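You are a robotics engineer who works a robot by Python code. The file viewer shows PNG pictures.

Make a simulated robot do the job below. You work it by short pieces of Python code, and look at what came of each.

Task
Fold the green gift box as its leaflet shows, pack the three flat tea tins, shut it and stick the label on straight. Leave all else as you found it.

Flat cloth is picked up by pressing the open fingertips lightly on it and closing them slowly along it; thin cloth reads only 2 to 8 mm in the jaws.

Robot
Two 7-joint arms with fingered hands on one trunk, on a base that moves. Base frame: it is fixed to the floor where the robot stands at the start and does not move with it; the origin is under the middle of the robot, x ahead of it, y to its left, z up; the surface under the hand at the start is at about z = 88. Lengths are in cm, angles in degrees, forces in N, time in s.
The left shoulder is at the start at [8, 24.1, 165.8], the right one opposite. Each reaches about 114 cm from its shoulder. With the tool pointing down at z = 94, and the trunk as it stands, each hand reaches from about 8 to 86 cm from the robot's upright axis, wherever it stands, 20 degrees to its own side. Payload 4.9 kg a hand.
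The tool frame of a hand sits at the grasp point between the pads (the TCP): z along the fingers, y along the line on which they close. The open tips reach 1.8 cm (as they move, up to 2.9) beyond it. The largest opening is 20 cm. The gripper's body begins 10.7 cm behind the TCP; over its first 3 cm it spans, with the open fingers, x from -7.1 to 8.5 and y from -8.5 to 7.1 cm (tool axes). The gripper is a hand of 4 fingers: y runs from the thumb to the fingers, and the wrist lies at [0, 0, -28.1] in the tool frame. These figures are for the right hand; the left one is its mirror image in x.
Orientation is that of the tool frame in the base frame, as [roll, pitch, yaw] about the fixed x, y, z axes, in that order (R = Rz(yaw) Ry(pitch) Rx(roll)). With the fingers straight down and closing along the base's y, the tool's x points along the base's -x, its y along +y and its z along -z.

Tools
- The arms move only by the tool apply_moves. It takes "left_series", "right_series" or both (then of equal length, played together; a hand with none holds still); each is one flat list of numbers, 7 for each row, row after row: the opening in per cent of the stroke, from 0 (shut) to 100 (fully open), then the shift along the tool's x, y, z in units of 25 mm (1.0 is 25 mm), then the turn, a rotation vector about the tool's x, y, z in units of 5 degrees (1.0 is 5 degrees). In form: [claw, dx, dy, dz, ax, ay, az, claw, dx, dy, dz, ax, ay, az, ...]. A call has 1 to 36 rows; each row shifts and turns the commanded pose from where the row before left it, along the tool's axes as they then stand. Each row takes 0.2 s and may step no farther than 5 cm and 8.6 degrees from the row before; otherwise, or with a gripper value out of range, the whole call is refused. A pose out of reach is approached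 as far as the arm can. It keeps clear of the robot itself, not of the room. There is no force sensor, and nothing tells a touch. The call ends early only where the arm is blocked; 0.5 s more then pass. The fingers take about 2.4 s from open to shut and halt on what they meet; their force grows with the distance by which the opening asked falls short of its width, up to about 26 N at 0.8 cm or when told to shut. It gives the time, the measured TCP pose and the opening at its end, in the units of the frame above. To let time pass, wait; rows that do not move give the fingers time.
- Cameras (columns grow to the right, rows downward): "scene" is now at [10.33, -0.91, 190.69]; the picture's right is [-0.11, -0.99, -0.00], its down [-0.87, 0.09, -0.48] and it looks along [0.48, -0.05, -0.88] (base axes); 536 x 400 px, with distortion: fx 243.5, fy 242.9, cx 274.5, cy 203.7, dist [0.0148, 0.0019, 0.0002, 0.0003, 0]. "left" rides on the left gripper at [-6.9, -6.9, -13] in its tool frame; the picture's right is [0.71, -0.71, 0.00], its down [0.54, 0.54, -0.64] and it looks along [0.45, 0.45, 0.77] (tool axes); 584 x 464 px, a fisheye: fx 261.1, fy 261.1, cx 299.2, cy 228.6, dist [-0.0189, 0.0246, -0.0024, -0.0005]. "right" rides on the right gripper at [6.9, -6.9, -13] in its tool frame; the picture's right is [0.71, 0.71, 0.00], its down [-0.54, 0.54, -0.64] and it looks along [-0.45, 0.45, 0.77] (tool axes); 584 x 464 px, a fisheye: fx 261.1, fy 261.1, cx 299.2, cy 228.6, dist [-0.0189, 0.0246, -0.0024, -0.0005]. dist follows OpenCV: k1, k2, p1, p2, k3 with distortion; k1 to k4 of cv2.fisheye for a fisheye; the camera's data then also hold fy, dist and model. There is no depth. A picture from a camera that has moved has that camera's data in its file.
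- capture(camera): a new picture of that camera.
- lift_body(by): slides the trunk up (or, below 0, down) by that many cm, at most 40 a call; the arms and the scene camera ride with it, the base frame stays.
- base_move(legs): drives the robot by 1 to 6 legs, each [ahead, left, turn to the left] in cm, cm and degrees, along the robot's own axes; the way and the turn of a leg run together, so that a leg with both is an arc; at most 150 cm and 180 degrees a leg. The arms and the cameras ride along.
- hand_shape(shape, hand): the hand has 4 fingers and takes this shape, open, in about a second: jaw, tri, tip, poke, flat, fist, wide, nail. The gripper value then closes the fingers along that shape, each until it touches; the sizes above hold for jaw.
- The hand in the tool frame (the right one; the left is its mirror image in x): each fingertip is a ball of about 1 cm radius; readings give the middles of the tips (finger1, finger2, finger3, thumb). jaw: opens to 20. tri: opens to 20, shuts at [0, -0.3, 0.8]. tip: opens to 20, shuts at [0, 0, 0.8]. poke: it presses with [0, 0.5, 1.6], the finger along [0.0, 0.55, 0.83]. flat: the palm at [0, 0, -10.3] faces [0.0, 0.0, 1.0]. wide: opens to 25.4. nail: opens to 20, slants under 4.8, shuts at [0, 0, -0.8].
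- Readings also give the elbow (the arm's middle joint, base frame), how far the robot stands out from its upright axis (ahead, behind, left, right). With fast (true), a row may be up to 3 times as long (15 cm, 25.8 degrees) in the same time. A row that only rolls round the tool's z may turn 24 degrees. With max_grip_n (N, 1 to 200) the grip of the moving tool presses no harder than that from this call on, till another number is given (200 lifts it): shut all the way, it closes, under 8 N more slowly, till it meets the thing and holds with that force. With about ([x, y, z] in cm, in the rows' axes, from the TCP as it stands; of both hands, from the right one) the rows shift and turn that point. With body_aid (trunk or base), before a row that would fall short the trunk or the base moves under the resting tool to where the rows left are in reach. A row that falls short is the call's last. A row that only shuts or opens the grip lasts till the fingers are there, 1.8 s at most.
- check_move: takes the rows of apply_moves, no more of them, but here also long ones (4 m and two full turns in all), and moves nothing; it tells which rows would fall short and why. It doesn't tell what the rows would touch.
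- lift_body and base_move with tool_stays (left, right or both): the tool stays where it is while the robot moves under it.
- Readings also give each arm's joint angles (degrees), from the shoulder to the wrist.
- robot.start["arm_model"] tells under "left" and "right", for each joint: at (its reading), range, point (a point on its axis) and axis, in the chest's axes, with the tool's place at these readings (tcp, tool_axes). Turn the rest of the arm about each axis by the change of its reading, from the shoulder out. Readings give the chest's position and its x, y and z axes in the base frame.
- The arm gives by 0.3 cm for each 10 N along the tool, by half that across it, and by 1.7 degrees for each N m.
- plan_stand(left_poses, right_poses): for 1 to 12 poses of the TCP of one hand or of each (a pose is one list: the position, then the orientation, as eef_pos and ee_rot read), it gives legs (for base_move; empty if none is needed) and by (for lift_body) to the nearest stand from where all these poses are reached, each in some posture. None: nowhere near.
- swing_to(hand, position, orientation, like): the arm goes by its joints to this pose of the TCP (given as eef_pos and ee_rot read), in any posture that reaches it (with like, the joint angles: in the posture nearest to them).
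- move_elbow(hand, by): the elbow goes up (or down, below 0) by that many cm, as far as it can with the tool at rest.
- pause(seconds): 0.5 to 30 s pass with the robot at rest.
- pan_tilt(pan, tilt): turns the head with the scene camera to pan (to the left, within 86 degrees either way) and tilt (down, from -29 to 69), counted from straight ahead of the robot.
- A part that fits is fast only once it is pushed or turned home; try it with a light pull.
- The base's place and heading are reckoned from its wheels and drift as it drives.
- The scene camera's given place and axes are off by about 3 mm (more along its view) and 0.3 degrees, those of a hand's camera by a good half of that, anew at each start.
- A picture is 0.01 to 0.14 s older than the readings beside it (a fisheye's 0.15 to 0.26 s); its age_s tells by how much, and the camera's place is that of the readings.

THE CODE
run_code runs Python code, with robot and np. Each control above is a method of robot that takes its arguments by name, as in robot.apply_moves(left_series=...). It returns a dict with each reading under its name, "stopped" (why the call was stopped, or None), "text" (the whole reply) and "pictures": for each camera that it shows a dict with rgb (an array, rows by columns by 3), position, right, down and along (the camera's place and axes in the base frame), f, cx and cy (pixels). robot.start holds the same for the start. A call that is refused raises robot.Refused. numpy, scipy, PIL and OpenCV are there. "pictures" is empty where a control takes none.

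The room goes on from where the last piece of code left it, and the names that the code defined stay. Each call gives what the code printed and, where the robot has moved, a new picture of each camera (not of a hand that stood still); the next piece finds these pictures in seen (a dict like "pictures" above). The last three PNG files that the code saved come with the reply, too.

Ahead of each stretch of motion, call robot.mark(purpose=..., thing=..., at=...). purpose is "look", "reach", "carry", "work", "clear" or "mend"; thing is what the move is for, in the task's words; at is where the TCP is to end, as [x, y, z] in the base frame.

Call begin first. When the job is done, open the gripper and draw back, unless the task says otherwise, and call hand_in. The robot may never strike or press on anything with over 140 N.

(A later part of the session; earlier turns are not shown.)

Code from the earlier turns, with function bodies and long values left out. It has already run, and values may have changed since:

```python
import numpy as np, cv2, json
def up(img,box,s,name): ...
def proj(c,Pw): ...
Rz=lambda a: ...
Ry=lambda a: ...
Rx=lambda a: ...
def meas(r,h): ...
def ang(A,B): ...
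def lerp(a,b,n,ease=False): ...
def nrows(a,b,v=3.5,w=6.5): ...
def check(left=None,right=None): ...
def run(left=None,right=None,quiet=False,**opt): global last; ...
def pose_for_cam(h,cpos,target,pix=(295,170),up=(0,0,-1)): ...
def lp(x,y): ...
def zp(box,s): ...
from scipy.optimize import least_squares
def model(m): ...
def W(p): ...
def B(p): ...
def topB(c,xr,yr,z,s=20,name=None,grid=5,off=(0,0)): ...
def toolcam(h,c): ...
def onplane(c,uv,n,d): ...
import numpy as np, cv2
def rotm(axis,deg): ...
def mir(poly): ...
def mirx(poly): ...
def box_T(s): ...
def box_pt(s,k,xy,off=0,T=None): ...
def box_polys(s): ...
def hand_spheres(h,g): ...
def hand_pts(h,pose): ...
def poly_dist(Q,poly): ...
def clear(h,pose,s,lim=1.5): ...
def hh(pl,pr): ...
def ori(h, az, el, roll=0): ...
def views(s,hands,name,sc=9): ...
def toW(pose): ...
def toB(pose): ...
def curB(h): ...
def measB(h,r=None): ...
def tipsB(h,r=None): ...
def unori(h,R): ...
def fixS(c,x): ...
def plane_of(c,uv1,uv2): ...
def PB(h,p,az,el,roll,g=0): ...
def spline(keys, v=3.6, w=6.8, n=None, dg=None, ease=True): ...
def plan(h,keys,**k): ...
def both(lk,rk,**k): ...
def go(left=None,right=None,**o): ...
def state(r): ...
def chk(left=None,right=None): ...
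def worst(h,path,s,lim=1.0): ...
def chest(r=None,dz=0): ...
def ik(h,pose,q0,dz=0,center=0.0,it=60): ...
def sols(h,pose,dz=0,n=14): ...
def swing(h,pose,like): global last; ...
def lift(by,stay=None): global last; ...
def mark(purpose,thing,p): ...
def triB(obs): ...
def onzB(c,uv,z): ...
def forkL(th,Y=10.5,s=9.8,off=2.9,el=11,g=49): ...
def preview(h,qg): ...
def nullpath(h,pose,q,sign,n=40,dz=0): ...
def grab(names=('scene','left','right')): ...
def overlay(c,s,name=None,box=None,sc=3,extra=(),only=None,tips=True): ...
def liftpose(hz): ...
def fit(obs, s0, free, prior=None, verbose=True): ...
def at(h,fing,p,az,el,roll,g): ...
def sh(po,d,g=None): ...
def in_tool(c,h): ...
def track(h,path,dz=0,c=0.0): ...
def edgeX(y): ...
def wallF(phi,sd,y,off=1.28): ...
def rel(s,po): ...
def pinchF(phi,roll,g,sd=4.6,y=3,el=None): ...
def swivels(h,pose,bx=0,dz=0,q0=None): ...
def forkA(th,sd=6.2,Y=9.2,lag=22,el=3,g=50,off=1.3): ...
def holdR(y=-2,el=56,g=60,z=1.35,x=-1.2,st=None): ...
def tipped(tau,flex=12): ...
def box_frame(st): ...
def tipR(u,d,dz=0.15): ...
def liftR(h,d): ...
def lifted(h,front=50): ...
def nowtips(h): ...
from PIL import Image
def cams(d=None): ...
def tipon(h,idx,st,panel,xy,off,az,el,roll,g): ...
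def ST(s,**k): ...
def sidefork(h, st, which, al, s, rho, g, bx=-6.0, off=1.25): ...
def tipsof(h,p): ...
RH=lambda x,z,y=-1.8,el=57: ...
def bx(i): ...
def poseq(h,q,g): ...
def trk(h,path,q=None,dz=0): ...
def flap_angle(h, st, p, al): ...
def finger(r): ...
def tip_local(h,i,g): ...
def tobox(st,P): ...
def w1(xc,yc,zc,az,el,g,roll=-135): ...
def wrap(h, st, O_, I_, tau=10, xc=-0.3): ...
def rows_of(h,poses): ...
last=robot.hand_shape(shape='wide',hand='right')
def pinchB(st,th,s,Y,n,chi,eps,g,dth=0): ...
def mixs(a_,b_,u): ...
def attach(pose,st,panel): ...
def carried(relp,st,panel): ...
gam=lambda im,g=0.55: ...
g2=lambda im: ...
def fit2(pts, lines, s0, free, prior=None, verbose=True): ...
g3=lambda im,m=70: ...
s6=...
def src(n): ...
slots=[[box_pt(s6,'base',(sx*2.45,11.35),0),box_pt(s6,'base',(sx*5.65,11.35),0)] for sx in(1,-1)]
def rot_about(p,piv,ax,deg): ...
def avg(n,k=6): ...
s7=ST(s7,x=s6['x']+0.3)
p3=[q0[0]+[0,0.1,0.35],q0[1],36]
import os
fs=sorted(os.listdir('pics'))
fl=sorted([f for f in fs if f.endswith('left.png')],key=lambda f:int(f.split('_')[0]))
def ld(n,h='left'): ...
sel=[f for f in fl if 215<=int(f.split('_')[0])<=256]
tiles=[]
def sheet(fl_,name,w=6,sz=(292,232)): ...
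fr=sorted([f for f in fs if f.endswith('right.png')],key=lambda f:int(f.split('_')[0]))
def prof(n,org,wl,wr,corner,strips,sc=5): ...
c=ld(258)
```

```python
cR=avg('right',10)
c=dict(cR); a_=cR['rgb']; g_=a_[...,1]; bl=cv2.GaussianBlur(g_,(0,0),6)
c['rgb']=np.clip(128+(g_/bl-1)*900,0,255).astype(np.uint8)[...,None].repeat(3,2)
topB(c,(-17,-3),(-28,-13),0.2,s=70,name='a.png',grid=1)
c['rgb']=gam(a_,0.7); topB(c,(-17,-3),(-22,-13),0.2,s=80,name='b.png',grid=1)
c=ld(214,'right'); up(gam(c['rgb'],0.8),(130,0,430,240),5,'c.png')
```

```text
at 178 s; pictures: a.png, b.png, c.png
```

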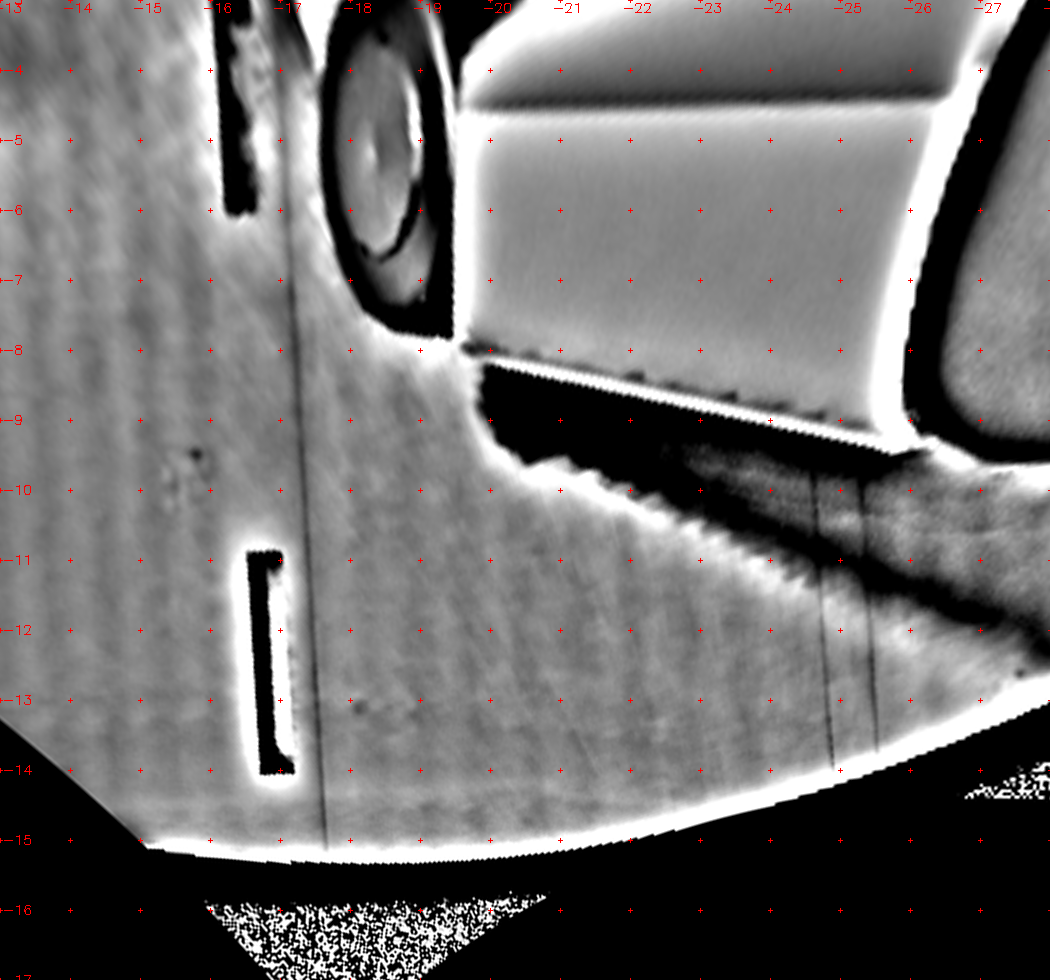

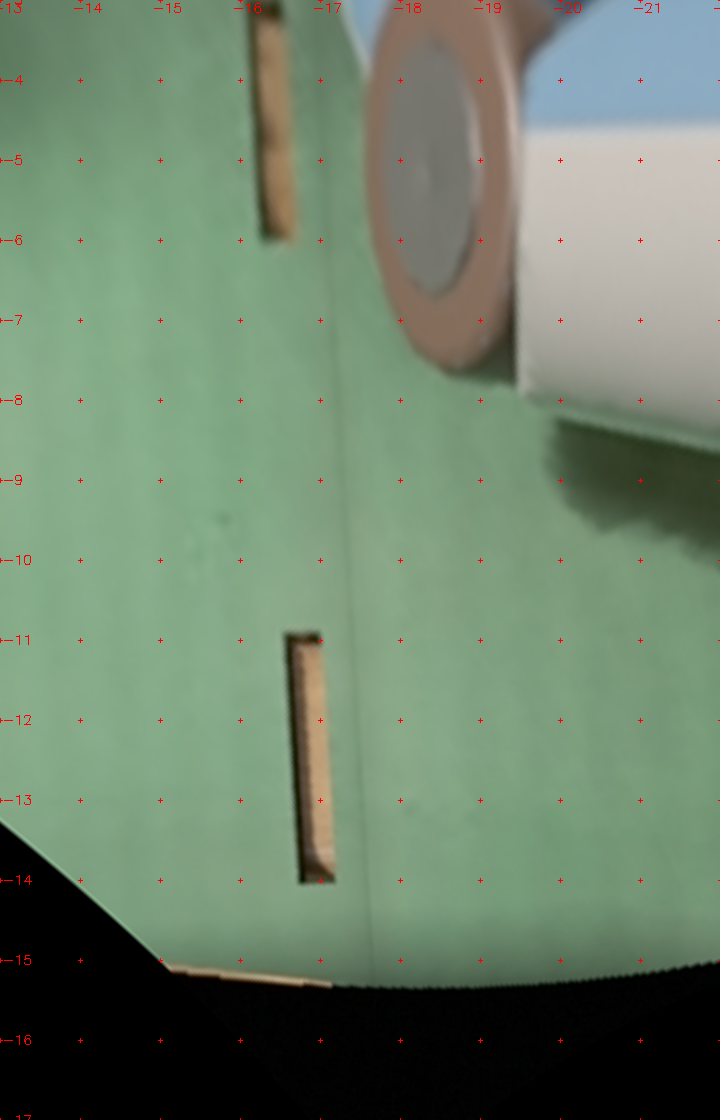

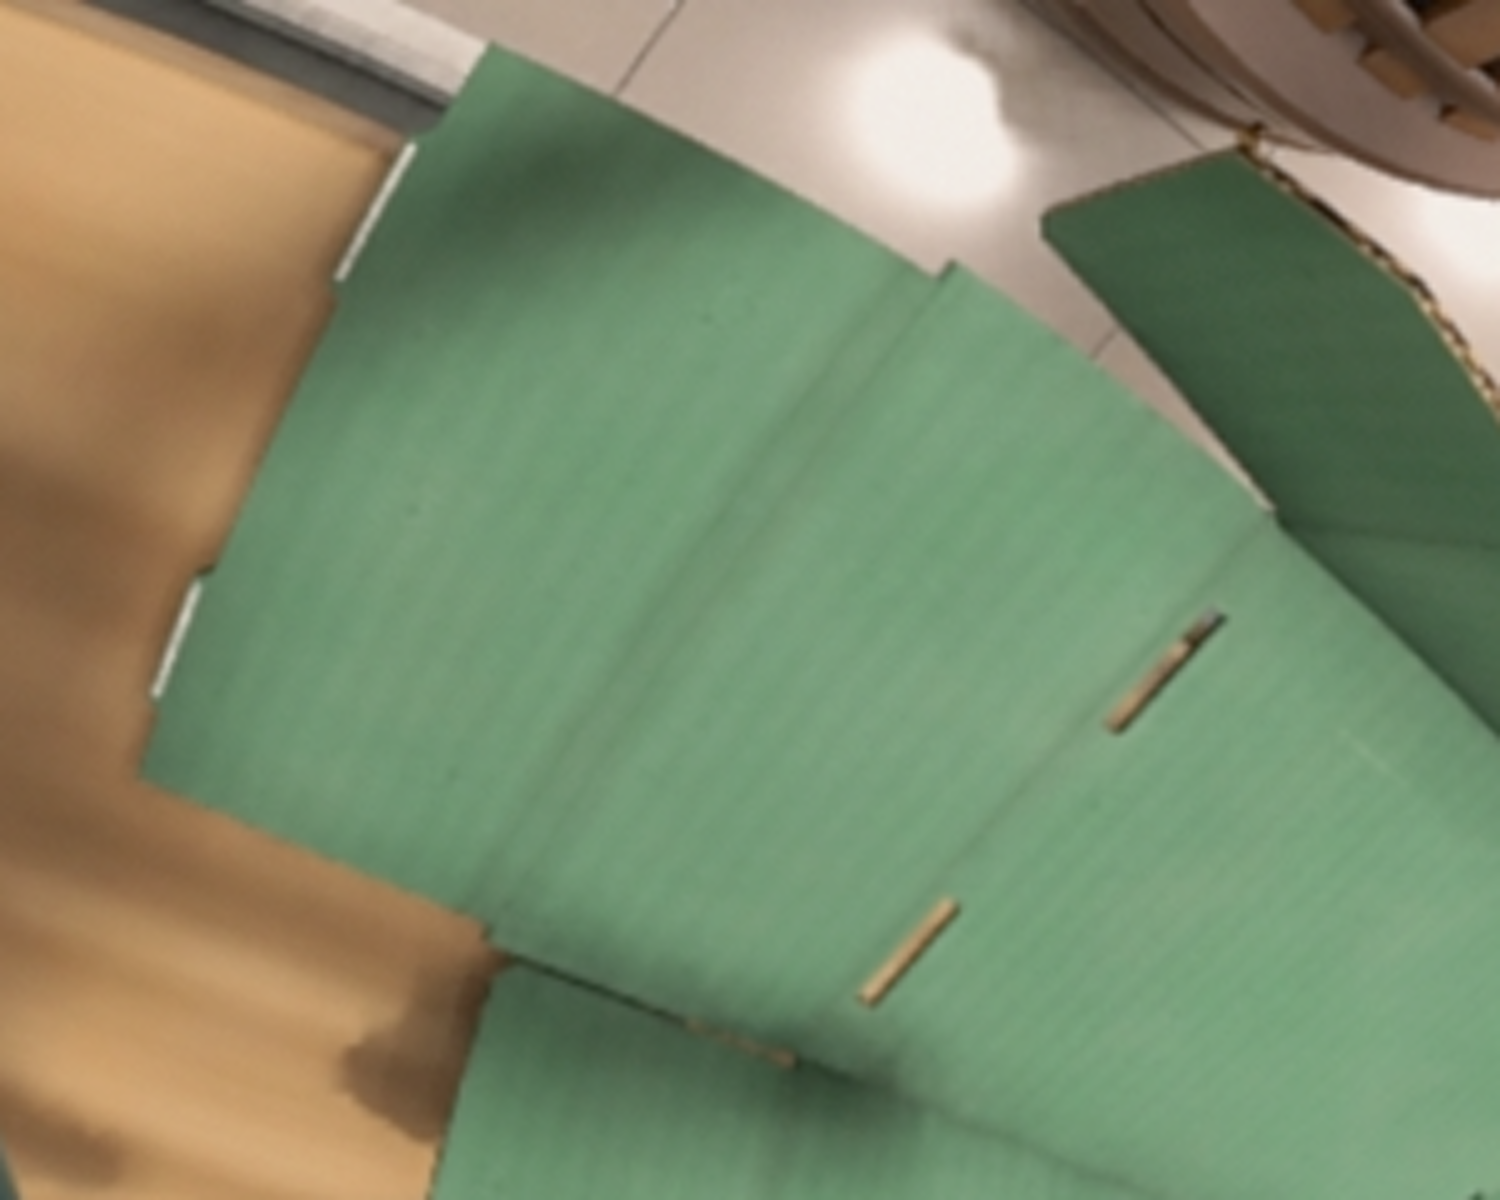

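```python
axY=rotm((0,0,1),2.5)@[0,1,0]
p4=sh(p3,axY*1.4+[0,0,0.15]); p5=sh(p3,axY*2.5+[0,0,0.15]); p6=sh(p3,axY*2.7+[0,0,-0.2])
print(clear('left',p6,ST(s7,y=s7['y']+0.5,x=-8.6)))
mark('work','left inner wall of the green gift box',p6[0])
r=go(left=spline([p3,p4,p5],n=5)+spline([p5,p6],n=2)+[p6])
cL=avg('left',6); cR=avg('right',3); print(last['left_fingertips'], tobox(s6,tipsB('left')).round(2))
overlay(dict(cL,rgb=g2(cL['rgb'])),s7,'a.png',(140,70,470,310),4,extra=slots,only=['base','inL','rimL','front','back'])
c=dict(cR,rgb=gam(cR['rgb'],0.7)); topB(c,(-17,-1),(-22,-11),0.2,s=50,name='b.png',grid=1);
```

```text
{'base': (0.54, 55), 'back': (1.19, 33), 'lid': (1.01, 33), 'dustL': (0.87, 59), 'earBL': (0.27, 41), 'earFL': (-0.04, 55), 'sideL': (0.21, 55), 'inL': (-0.44, 55), 'table': (0.82, 13)}
t 180.3 stopped None chest z 160.8
left [-8.24  8.75  2.94] [-2.1 85.5 88.2] gap 7.28 err [ 0.09 -0.23  0.09] 0.8 elbow [-49.  24.  29.] q [-39.5, 7.6, 19.7, 91.3, -3.9, -94.0, 65.2]
right [ -1.92 -17.92   5.96] [ 47.8  20.4 -95.9] gap 3.21 err [-0.11  0.03  0.  ] 0.4 elbow [-56. -21.  28.] q [-11.8, -1.4, 35.0, 79.8, 73.1, -69.6, -56.0]
[[-4.57, -0.05, 0.8], [-0.07, 4.62, 0.77], [4.65, -0.05, 0.81], [0.0, -4.61, 0.8]] [[ 3.83 10.59  2.4 ]
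 [ 4.19 17.06  2.43]
 [-2.42 17.34  1.86]
 [-2.6  10.83  1.89]]
at 180 s; pictures: scene, left, a.png, b.png
```

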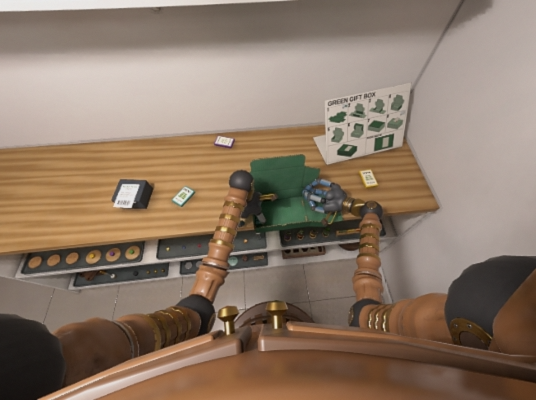

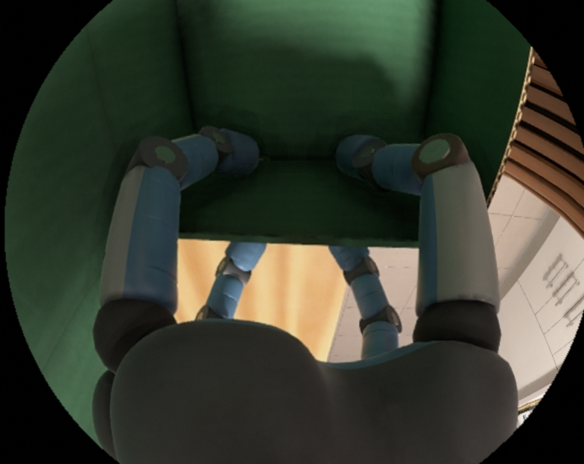

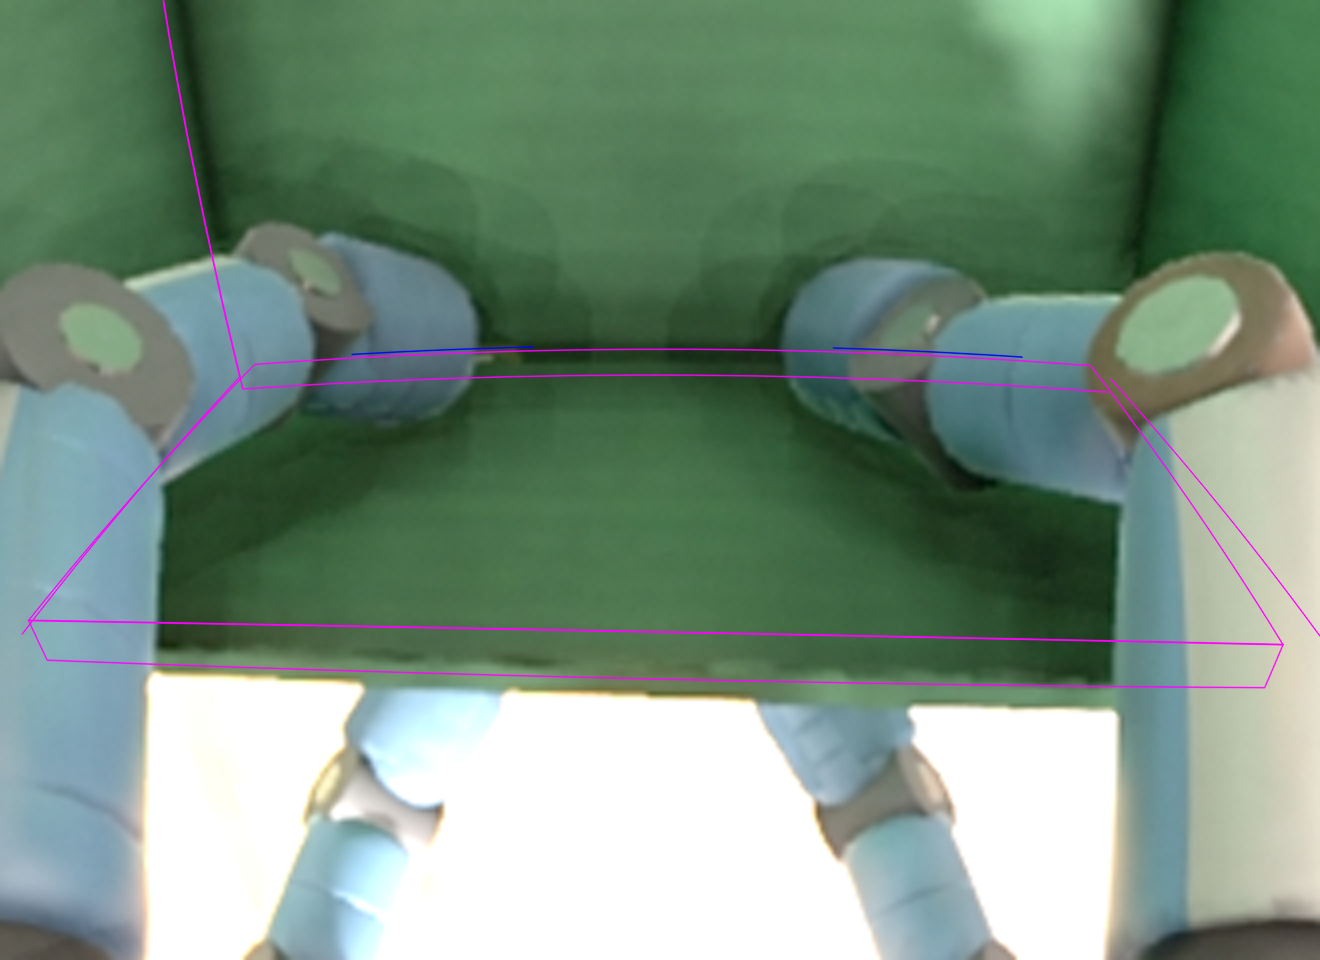

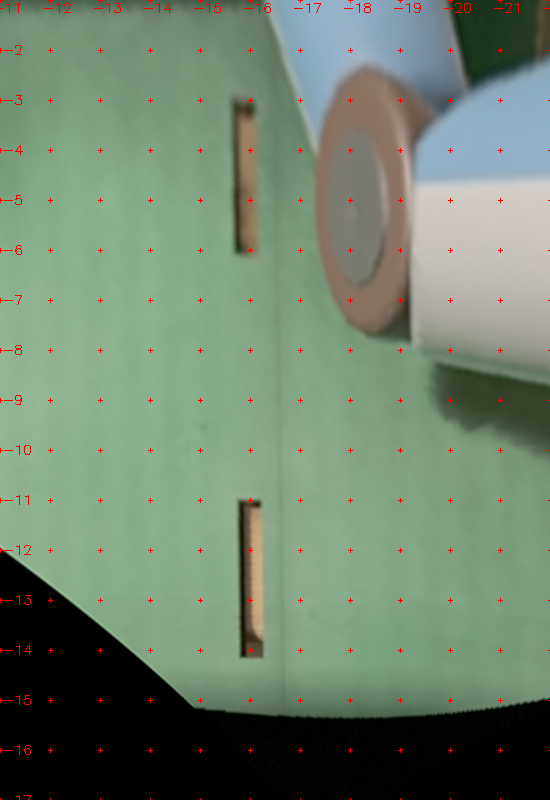

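```python
p7=sh(p3,axY*0.5+[0,0,0.1])
mark('clear','left inner wall of the green gift box',p7[0])
r=go(left=spline([p6,sh(p6,-axY*1.0),p7],n=4)+[p7])
cL=avg('left',6); print(last['left_fingertips'], tobox(s6,tipsB('left')).round(2))
overlay(dict(cL,rgb=g2(cL['rgb'])),s7,'a.png',(140,70,470,310),4,extra=slots,only=['base','inL','rimL','front','back'])
up(g3(cL['rgb'],55),(210,135,400,215),7,'b.png')
```

```text
t 181.8 stopped None chest z 160.8
left [-8.14  6.91  2.99] [ 1.  85.6 91.8] gap 7.18 err [ 0.1   0.12 -0.16] 0.4 elbow [-49.  23.  29.] q [-40.5, 8.8, 18.7, 90.0, -4.6, -94.1, 66.7]
right [ -1.86 -18.04   5.96] [ 47.5  20.4 -95.9] gap 3.27 err [-0.04 -0.09  0.  ] 0.2 elbow [-56. -21.  28.] q [-11.8, -1.4, 35.1, 79.9, 73.2, -69.4, -55.9]
[[-4.54, -0.04, 0.8], [-0.07, 4.62, 0.77], [4.65, -0.05, 0.81], [-0.03, -4.46, 0.89]] [[ 3.83  8.75  2.43]
 [ 4.26 15.19  2.48]
 [-2.35 15.53  1.94]
 [-2.45  9.1   1.86]]
at 182 s; pictures: scene, left, a.png, b.png
```

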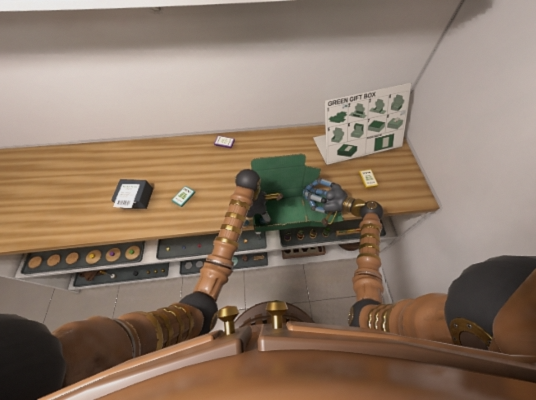

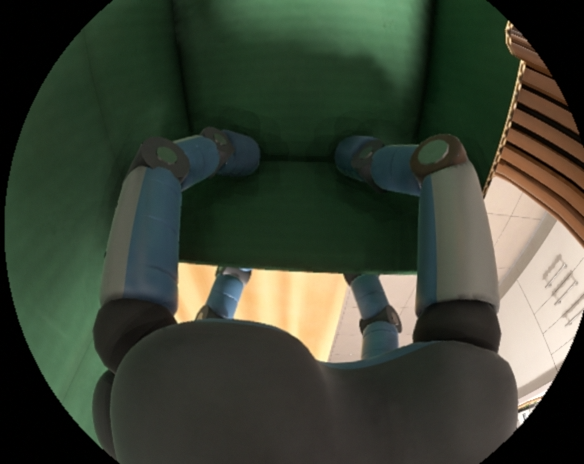

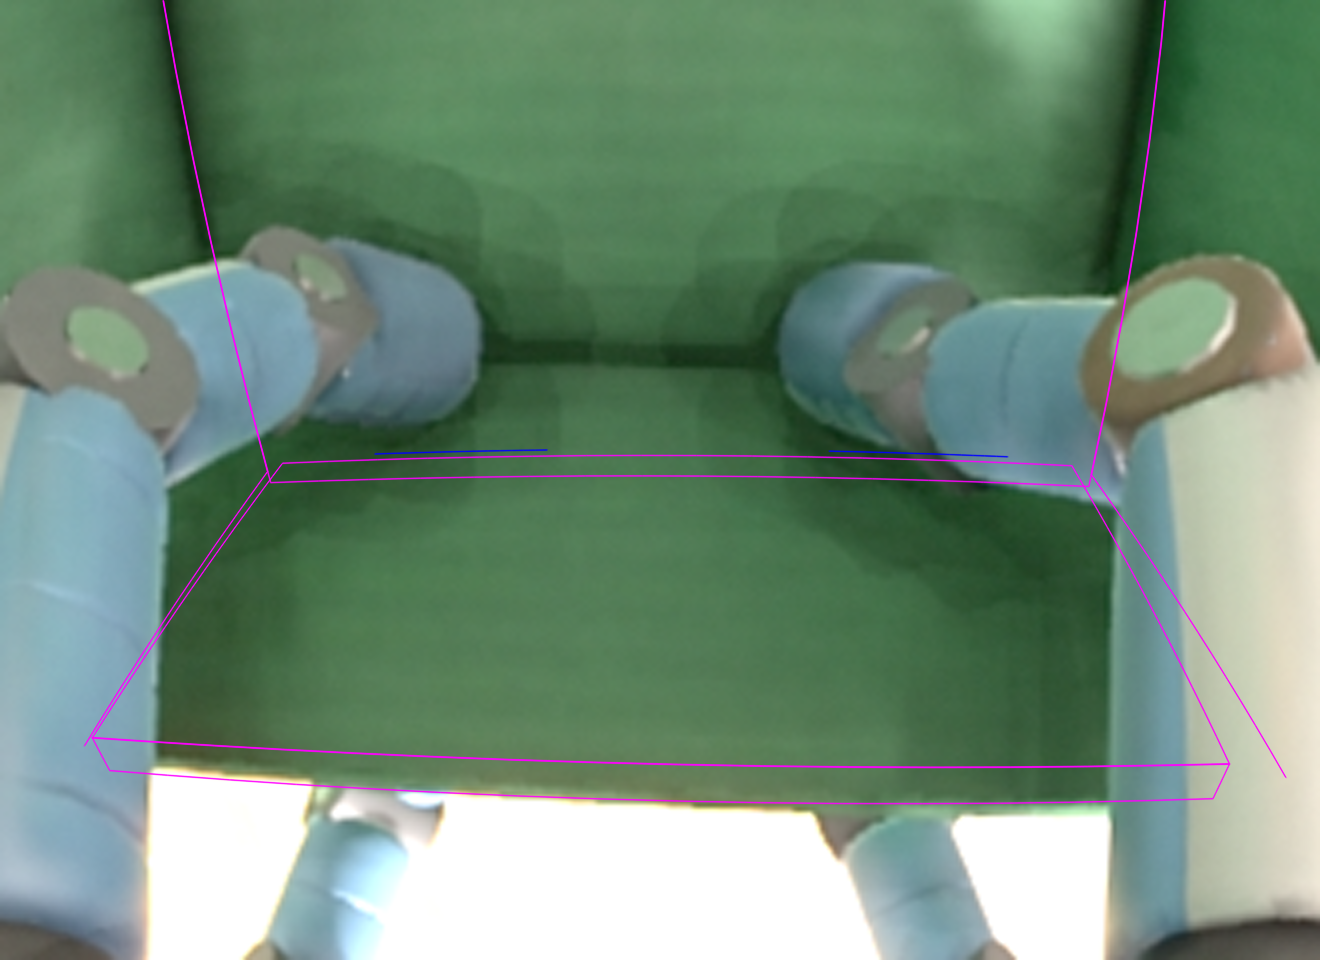

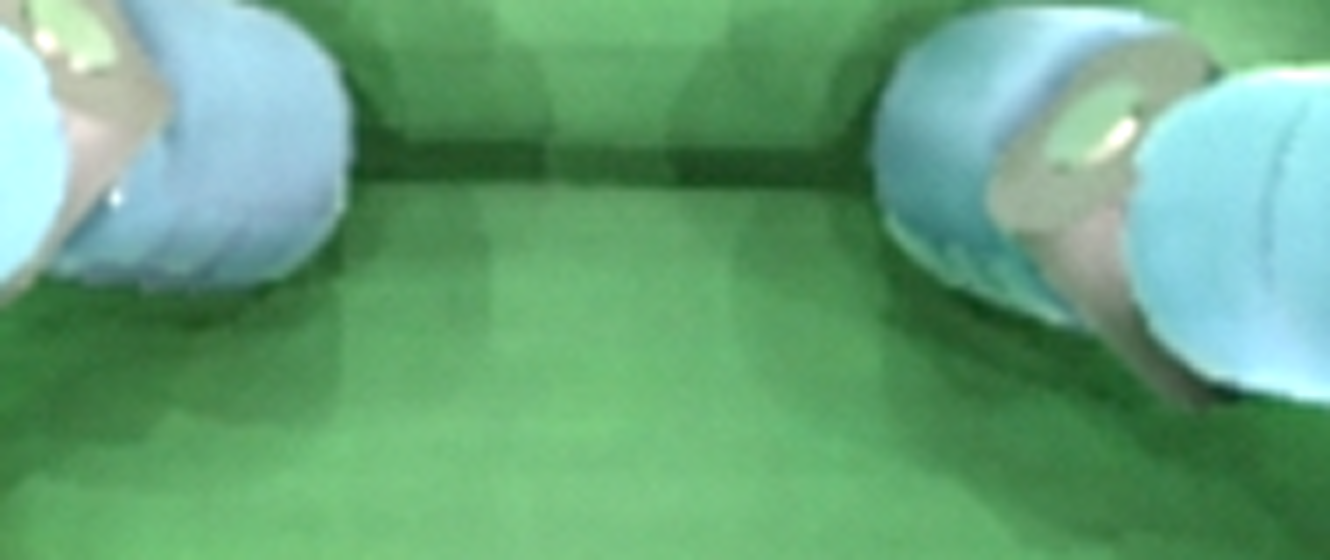

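```python
fs=sorted(os.listdir('pics')); fl=sorted([f for f in fs if f.endswith('left.png')],key=lambda f:int(f.split('_')[0]))
grp={}
for f in fl:
    n=int(f.split('_')[0])
    if n>=290: d=ld(n); grp.setdefault(tuple(d['position']),[]).append(n)
print({k:v for k,v in grp.items()})
def ldavg(ns,h='left'):
    d=ld(ns[-1],h); d['rgb']=np.mean([ld(n,h)['rgb'].astype(float) for n in ns],0); return d
G=list(grp.values()); cP=ldavg(G[-2]); cQ=ldavg(G[-1])
up(g3(cP['rgb'],28),(245,145,305,175),22,'a.png')
up(g3(cP['rgb'],45),(170,215,430,260),6,'b.png')
print(np.round(cP['rgb'][152:168,264:269].mean(1),1)); print(np.round(cP['rgb'][152:168,272:278].mean(1)[:,1],1)); print(np.round(cP['rgb'][152:168,292:302].mean(1)[:,1],1))
print(np.round(cP['rgb'][228:248,285:315].mean(1)[:,1],1))
```

```text
{(np.float64(62.03), np.float64(-5.48), np.float64(103.47)): [292, 293, 294, 295, 296, 297, 298, 299, 300], (np.float64(61.46), np.float64(-4.02), np.float64(105.08)): [316, 318, 319, 320, 321, 322, 323, 324, 325, 326], (np.float64(61.78), np.float64(-5.24), np.float64(103.5)): [329, 330, 331, 332, 333, 334, 335, 336, 337], (np.float64(61.83), np.float64(-5.25), np.float64(103.91)): [339, 340, 341, 342, 343, 344, 345, 346, 347], (np.float64(62.24), np.float64(-5.77), np.float64(103.39)): [356, 357, 358, 359, 360, 361, 362, 363, 364], (np.float64(62.16), np.float64(-5.62), np.float64(103.82)): [366], (np.float64(62.16), np.float64(-5.61), np.float64(103.82)): [367], (np.float64(62.16), np.float64(-5.6), np.float64(103.82)): [368], (np.float64(62.16), np.float64(-5.6), np.float64(103.81)): [369, 370], (np.float64(62.15), np.float64(-5.6), np.float64(103.81)): [371, 372], (np.float64(62.14), np.float64(-5.61), np.float64(103.8)): [373], (np.float64(62.14), np.float64(-5.62), np.float64(103.79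)): [374], (np.float64(62.16), np.float64(-5.62), np.float64(103.81)): [375, 376, 377, 378, 379, 380, 381, 382, 383, 384, 390], (np.float64(61.54), np.float64(-3.2), np.float64(103.88)): [402, 403, 404, 405, 406, 407, 411], (np.float64(62.1), np.float64(-5.22), np.float64(103.9)): [413, 414, 415, 416, 417, 418, 419]}
[[ 8.7 18.7  9.9]
 [ 7.5 16.6  8.2]
 [ 6.  13.9  5.7]
 [ 5.7 12.5  4.1]
 [ 9.9 15.8  5.9]
 [13.8 19.2  7.9]
 [13.9 19.4  7.6]
 [12.  18.6  7.1]
 [10.  17.9  7.3]
 [ 9.7 19.1  8.8]
 [ 9.4 19.5  9.3]
 [ 9.3 19.8  9.7]
 [ 8.9 19.3  9.4]
 [ 9.1 19.7  9.7]
 [ 8.9 19.5  9.3]
 [ 9.2 20.1  9.8]]
[18.8 17.3 16.2 13.4 10.6  9.6  9.3  9.7 12.7 18.5 19.2 19.  18.9 19.1
 19.  20.1]
[22.5 21.6 20.3 17.8 14.9 14.  13.3 13.9 16.6 20.3 20.5 20.2 21.  21.7
 22.7 24.1]
[ 36.7  36.3  35.7  35.1  35.1  35.3  35.9  36.6  36.9  36.9  37.7  39.4
  40.3  39.1  38.1  53.  108.4 175.2 200.2 202. ]
at 182 s; pictures: a.png, b.png
```

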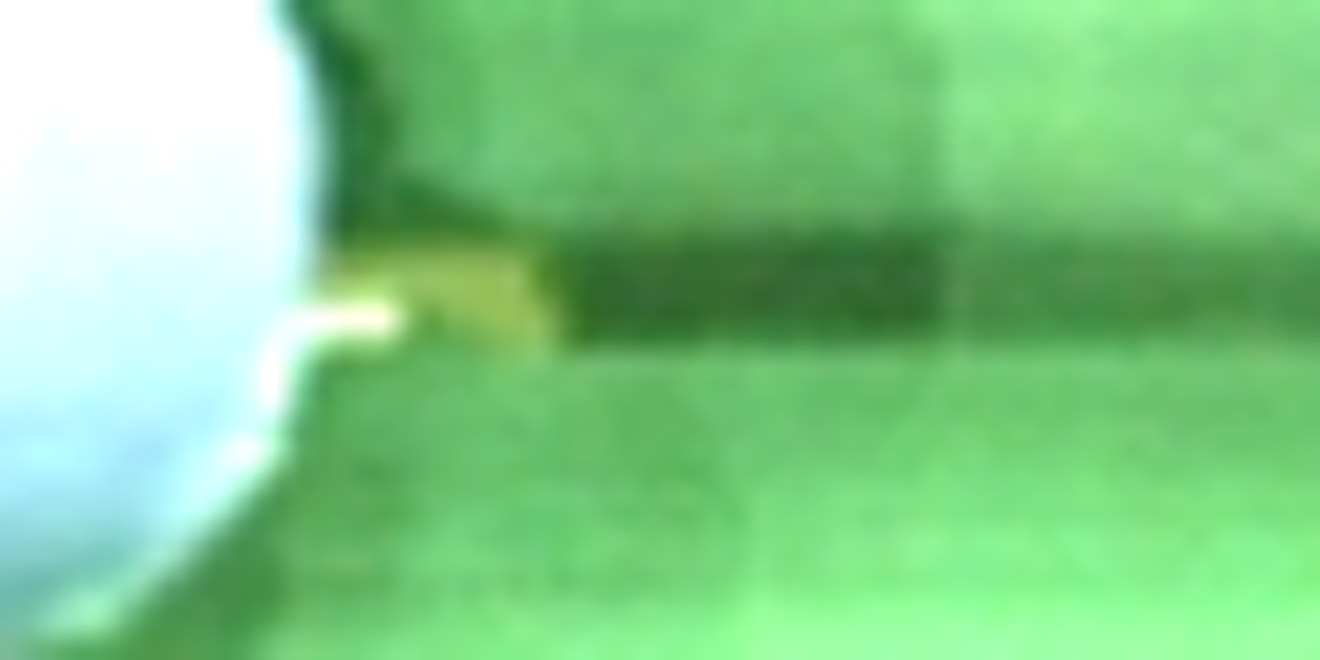

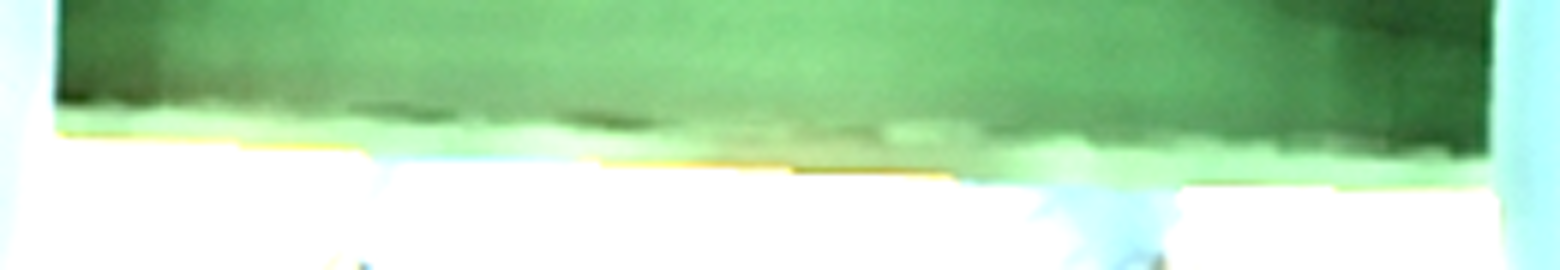

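```python
a1=sh(p3,axY*1.3+[0,0,0.7]); a2=sh(p3,axY*2.7+[0,0,0.75]); a3=sh(p3,axY*2.75+[0,0,-0.45])
mark('work','left inner wall of the green gift box',a3[0])
r=go(left=spline([p7,a1,a2],n=5)+spline([a2,a3],n=4)+[a3])
cP2=avg('left',6); print(last['left_fingertips'], tobox(s6,tipsB('left')).round(2))
i1=cv2.resize(g3(cP['rgb'],32)[135:185,235:365],None,fx=10,fy=10,interpolation=cv2.INTER_CUBIC)
i2=cv2.resize(g3(cP2['rgb'],32)[135:185,235:365],None,fx=10,fy=10,interpolation=cv2.INTER_CUBIC)
Image.fromarray(np.vstack([i1,i2])).save('a.png')
up(g3(cP2['rgb'],45),(170,215,430,260),6,'b.png')
```

```text
t 184.2 stopped None chest z 160.8
left [-8.36  9.06  2.44] [-2.  85.5 89. ] gap 7.33 err [-0.03  0.02 -0.16] 0.5 elbow [-49.  24.  29.] q [-39.1, 7.4, 19.3, 91.0, -3.9, -93.6, 64.7]
right [ -1.89 -18.     5.96] [ 47.5  20.3 -96. ] gap 3.26 err [-0.08 -0.05  0.  ] 0.3 elbow [-56. -21.  28.] q [-11.8, -1.4, 35.1, 79.8, 73.2, -69.4, -55.9]
[[-4.68, -0.04, 0.84], [-0.07, 4.62, 0.77], [4.65, -0.05, 0.81], [0.04, -4.58, 0.72]] [[ 3.75 10.78  1.86]
 [ 4.11 17.33  1.93]
 [-2.49 17.69  1.37]
 [-2.76 11.23  1.47]]
at 184 s; pictures: scene, left, a.png, b.png
```

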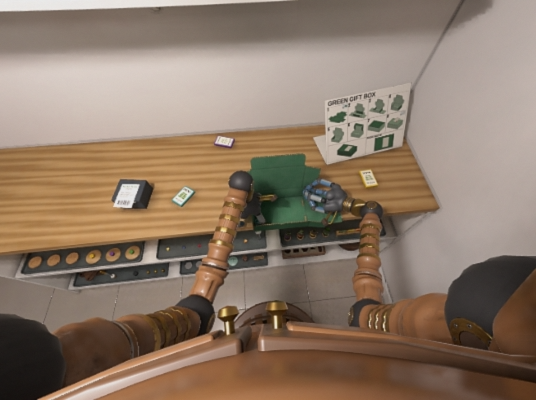

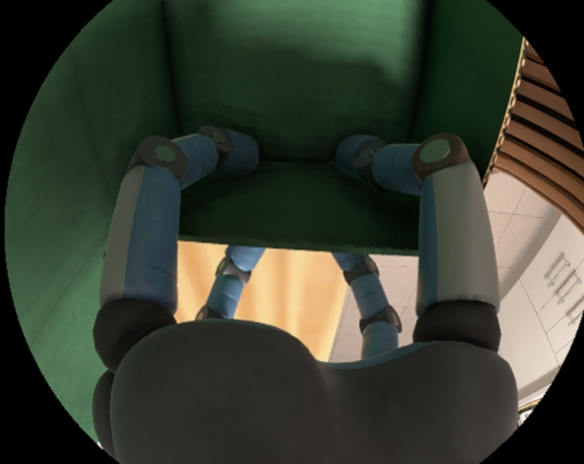

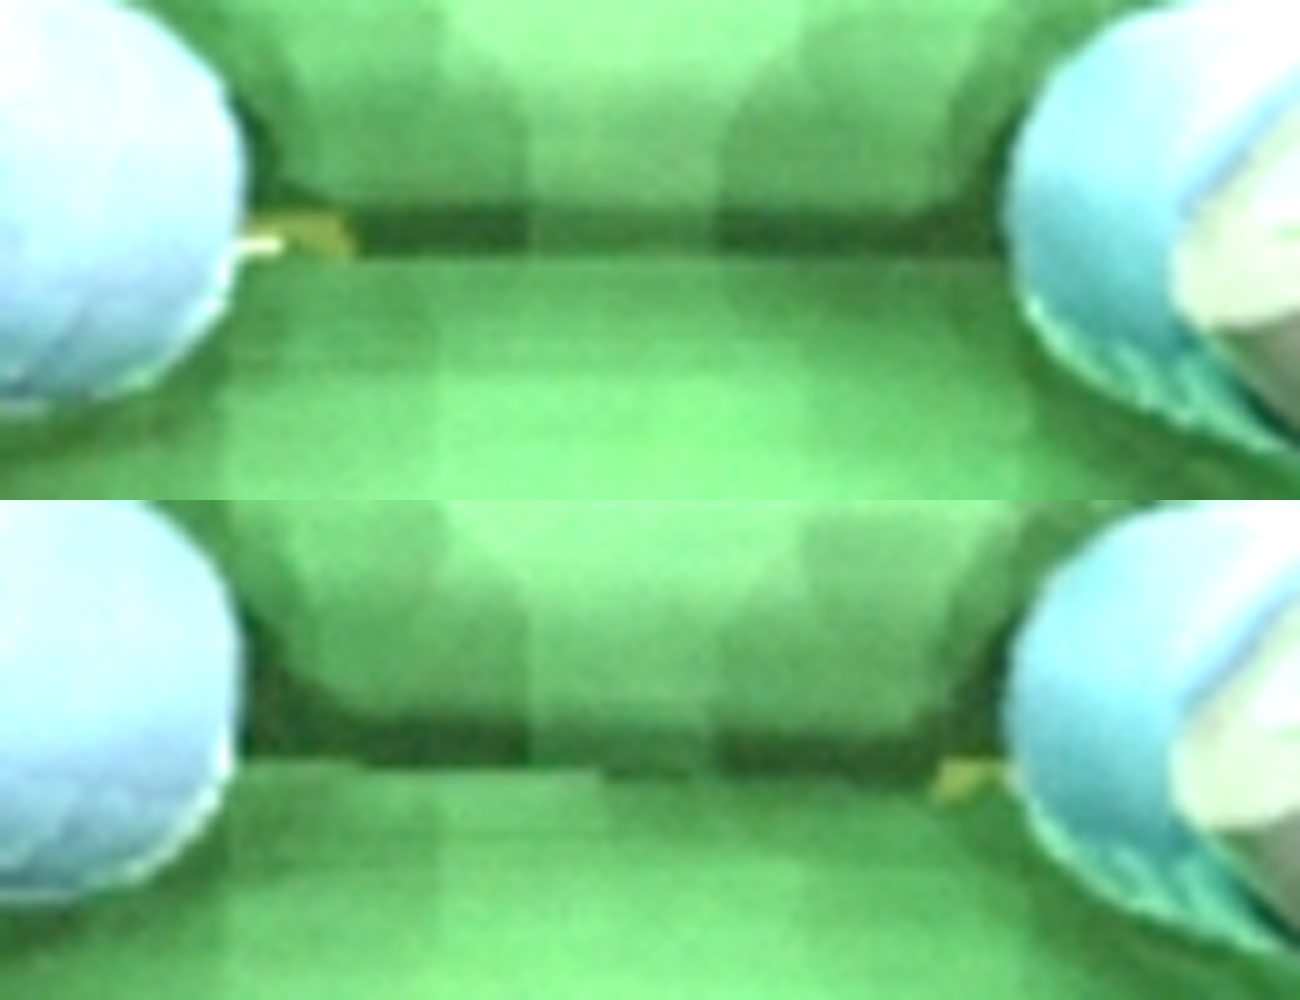

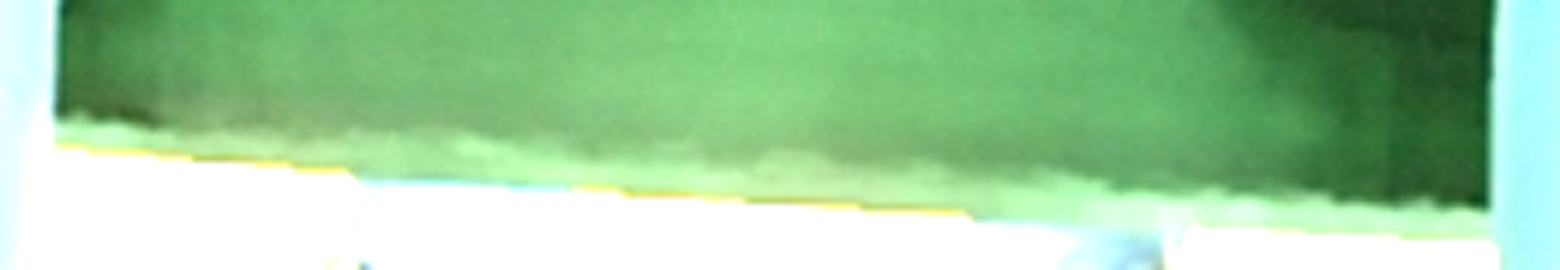

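```python
a4=sh(a3,-axY*1.7)
mark('clear','left inner wall of the green gift box',a4[0])
r=go(left=spline([a3,a4],n=4)+[a4])
cL=avg('left',6); cR=avg('right',3); print(last['left_fingertips'], tobox(s6,tipsB('left')).round(2))
overlay(dict(cL,rgb=g2(cL['rgb'])),s7,'a.png',(140,70,470,310),4,extra=slots,only=['base','inL','rimL','front','back'])
up(g3(cL['rgb'],40),(210,135,400,215),7,'b.png')
topB(dict(cR,rgb=gam(cR['rgb'],0.7)),(-17,-1),(-22,-11),0.2,s=50,name='c.png',grid=1);
```

```text
t 185.7 stopped None chest z 160.8
left [-8.24  7.59  2.51] [-0.  85.7 90.9] gap 7.11 err [ 0.01  0.25 -0.09] 0.3 elbow [-49.  24.  29.] q [-39.8, 8.4, 18.5, 89.8, -4.3, -93.6, 66.1]
right [ -1.87 -18.01   5.96] [ 47.5  20.4 -95.8] gap 3.28 err [-0.06 -0.06  0.  ] 0.3 elbow [-56. -21.  28.] q [-11.8, -1.4, 35.1, 79.8, 73.2, -69.4, -55.9]
[[-4.52, 0.02, 0.82], [-0.07, 4.62, 0.77], [4.65, -0.05, 0.81], [0.03, -4.49, 0.82]] [[ 3.77  9.48  1.93]
 [ 4.18 15.87  2.  ]
 [-2.43 16.22  1.46]
 [-2.61  9.81  1.45]]
at 186 s; pictures: scene, left, a.png, b.png, c.png
```

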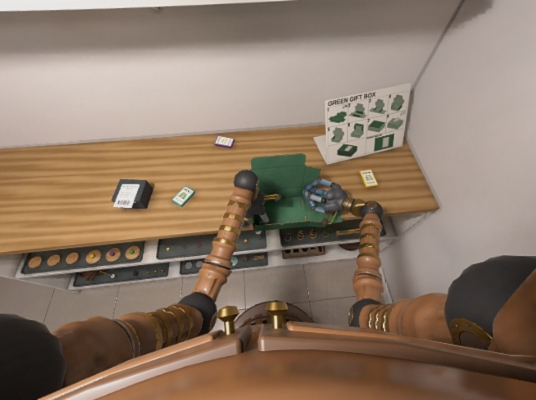

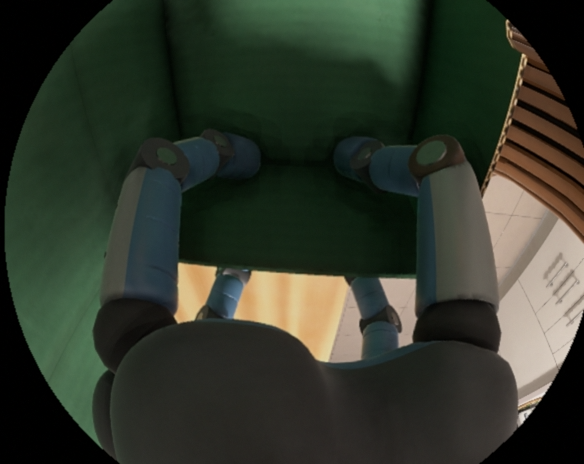

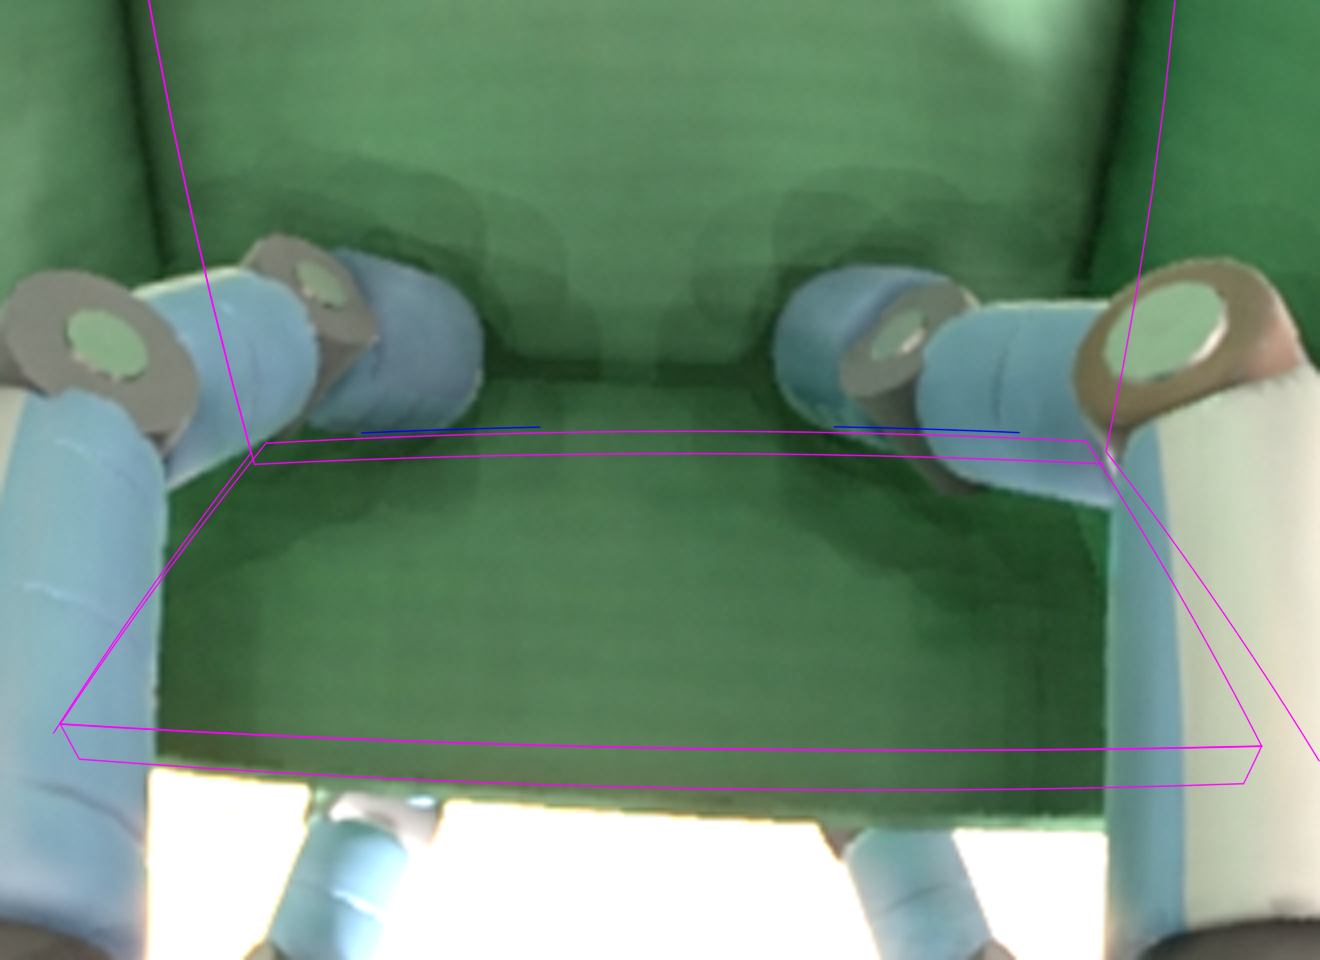

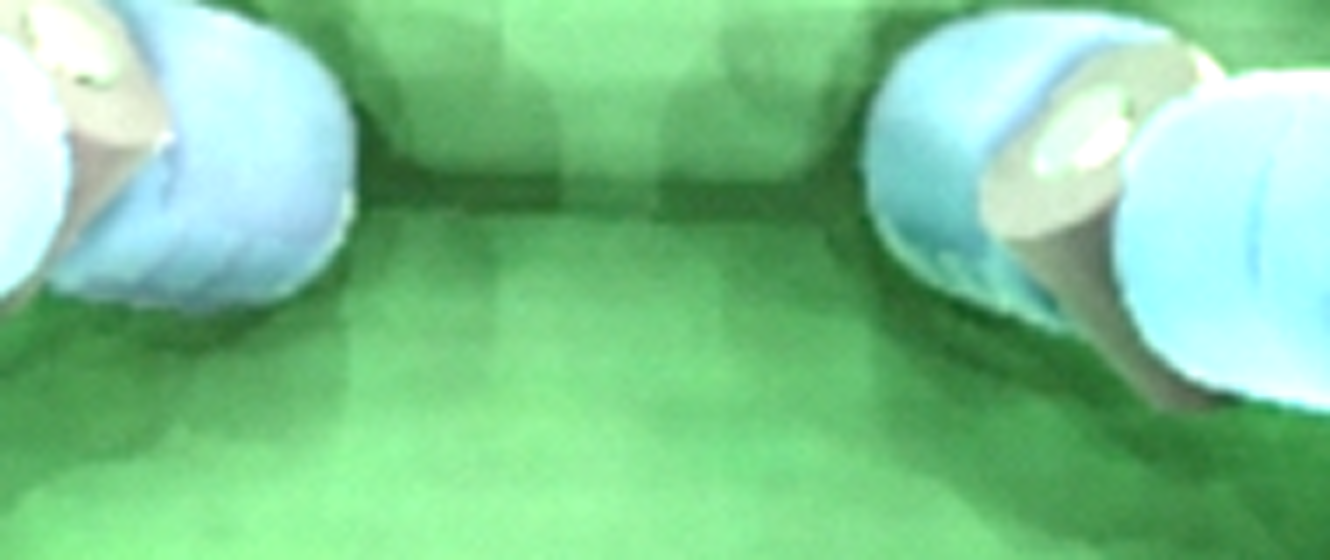

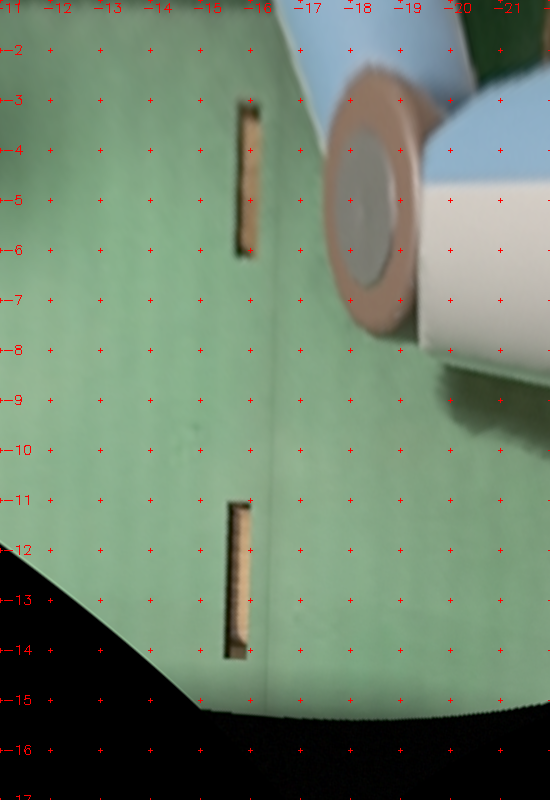

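```python
s8=ST(s7,x=-8.3,y=-4.7,yaw=-1.5,rimL=84,inL=84)
print(tobox(s8,B(cR['position'])).round(1))
pR=curB('right'); hinge=box_pt(s8,'back',(12.5,-11.65),0); print(hinge)
import copy
def camfor(h,pose,ref=None):
    c=dict(ref or (cR if h=='right' else cL)); p,R,_=toW(pose); sx=1 if h=='right' else -1
    c['position']=p+R@[6.9*sx,-6.9,-13]; s_=np.sqrt(.5)
    al=np.array([-0.45*sx,0.45,0.77]); al/=np.linalg.norm(al); rg=np.array([s_,s_*sx,0]); dn=np.cross(al,rg)
    c['along']=R@al; c['right']=R@rg; c['down']=R@dn; return c
for d in(0,10,20,30,40):
    p=rot_about(pR,hinge,(0,0,1),d); c=camfor('right',p)
    print(d,tobox(s8,B(c['position'])).round(1),[proj(c,W(box_pt(s8,'base',(x,10.3),0))).round() for x in(5,3,-3,-5)],[proj(c,W(box_pt(s8,'base',(0,11.6),0)+[0,0,7.4])).round()])
    print('   ',clear('right',[p[0],p[1],0],ST(s8,earBR=37+d)))
overlay(dict(cR,rgb=gam(cR['rgb'])),s8,'a.png',None,2);
```

```text
[ -8.8 -16.3   9.5]
[ -0.84795074 -16.54913231   5.09739784]
0 [ -8.7 -16.2   9.5] [array([320.,  -9.]), array([318., -25.]), array([311., -79.]), array([307., -99.])] [array([397., -48.])]
    {'back': (-0.14, 13), 'lid': (0.76, 13), 'dustR': (0.18, 23), 'earBR': (-0.61, 55), 'earFR': (1.09, 69)}
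10 [ -7.7 -18.9   9.5] [array([323.,  18.]), array([323.,   3.]), array([320., -47.]), array([319., -65.])] [array([395., -15.])]
    {'back': (-0.15, 13), 'lid': (0.83, 13), 'dustR': (0.09, 22), 'earBR': (-1.04, 55)}
20 [ -6.2 -21.5   9.5] [array([325.,  44.]), array([325.,  30.]), array([326., -16.]), array([326., -33.])] [array([391.,  15.])]
    {'back': (-0.15, 13), 'lid': (0.89, 13), 'dustR': (0.26, 23), 'earBR': (-1.07, 12)}
30 [ -4.3 -23.8   9.5] [array([324.,  70.]), array([325.,  56.]), array([329.,  13.]), array([330.,  -2.])] [array([387.,  44.])]
    {'back': (-0.15, 13), 'lid': (0.94, 13), 'dustR': (0.44, 25), 'earBR': (-0.8, 13)}
40 [ -2.  -25.7   9.5] [array([322.,  95.]), array([324.,  82.]), array([330.,  41.]), array([332.,  27.])] [array([382.,  72.])]
    {'back': (-0.16, 13), 'lid': (0.93, 27), 'dustR': (0.56, 26), 'earBR': (-0.52, 13)}
at 186 s; pictures: a.png
```

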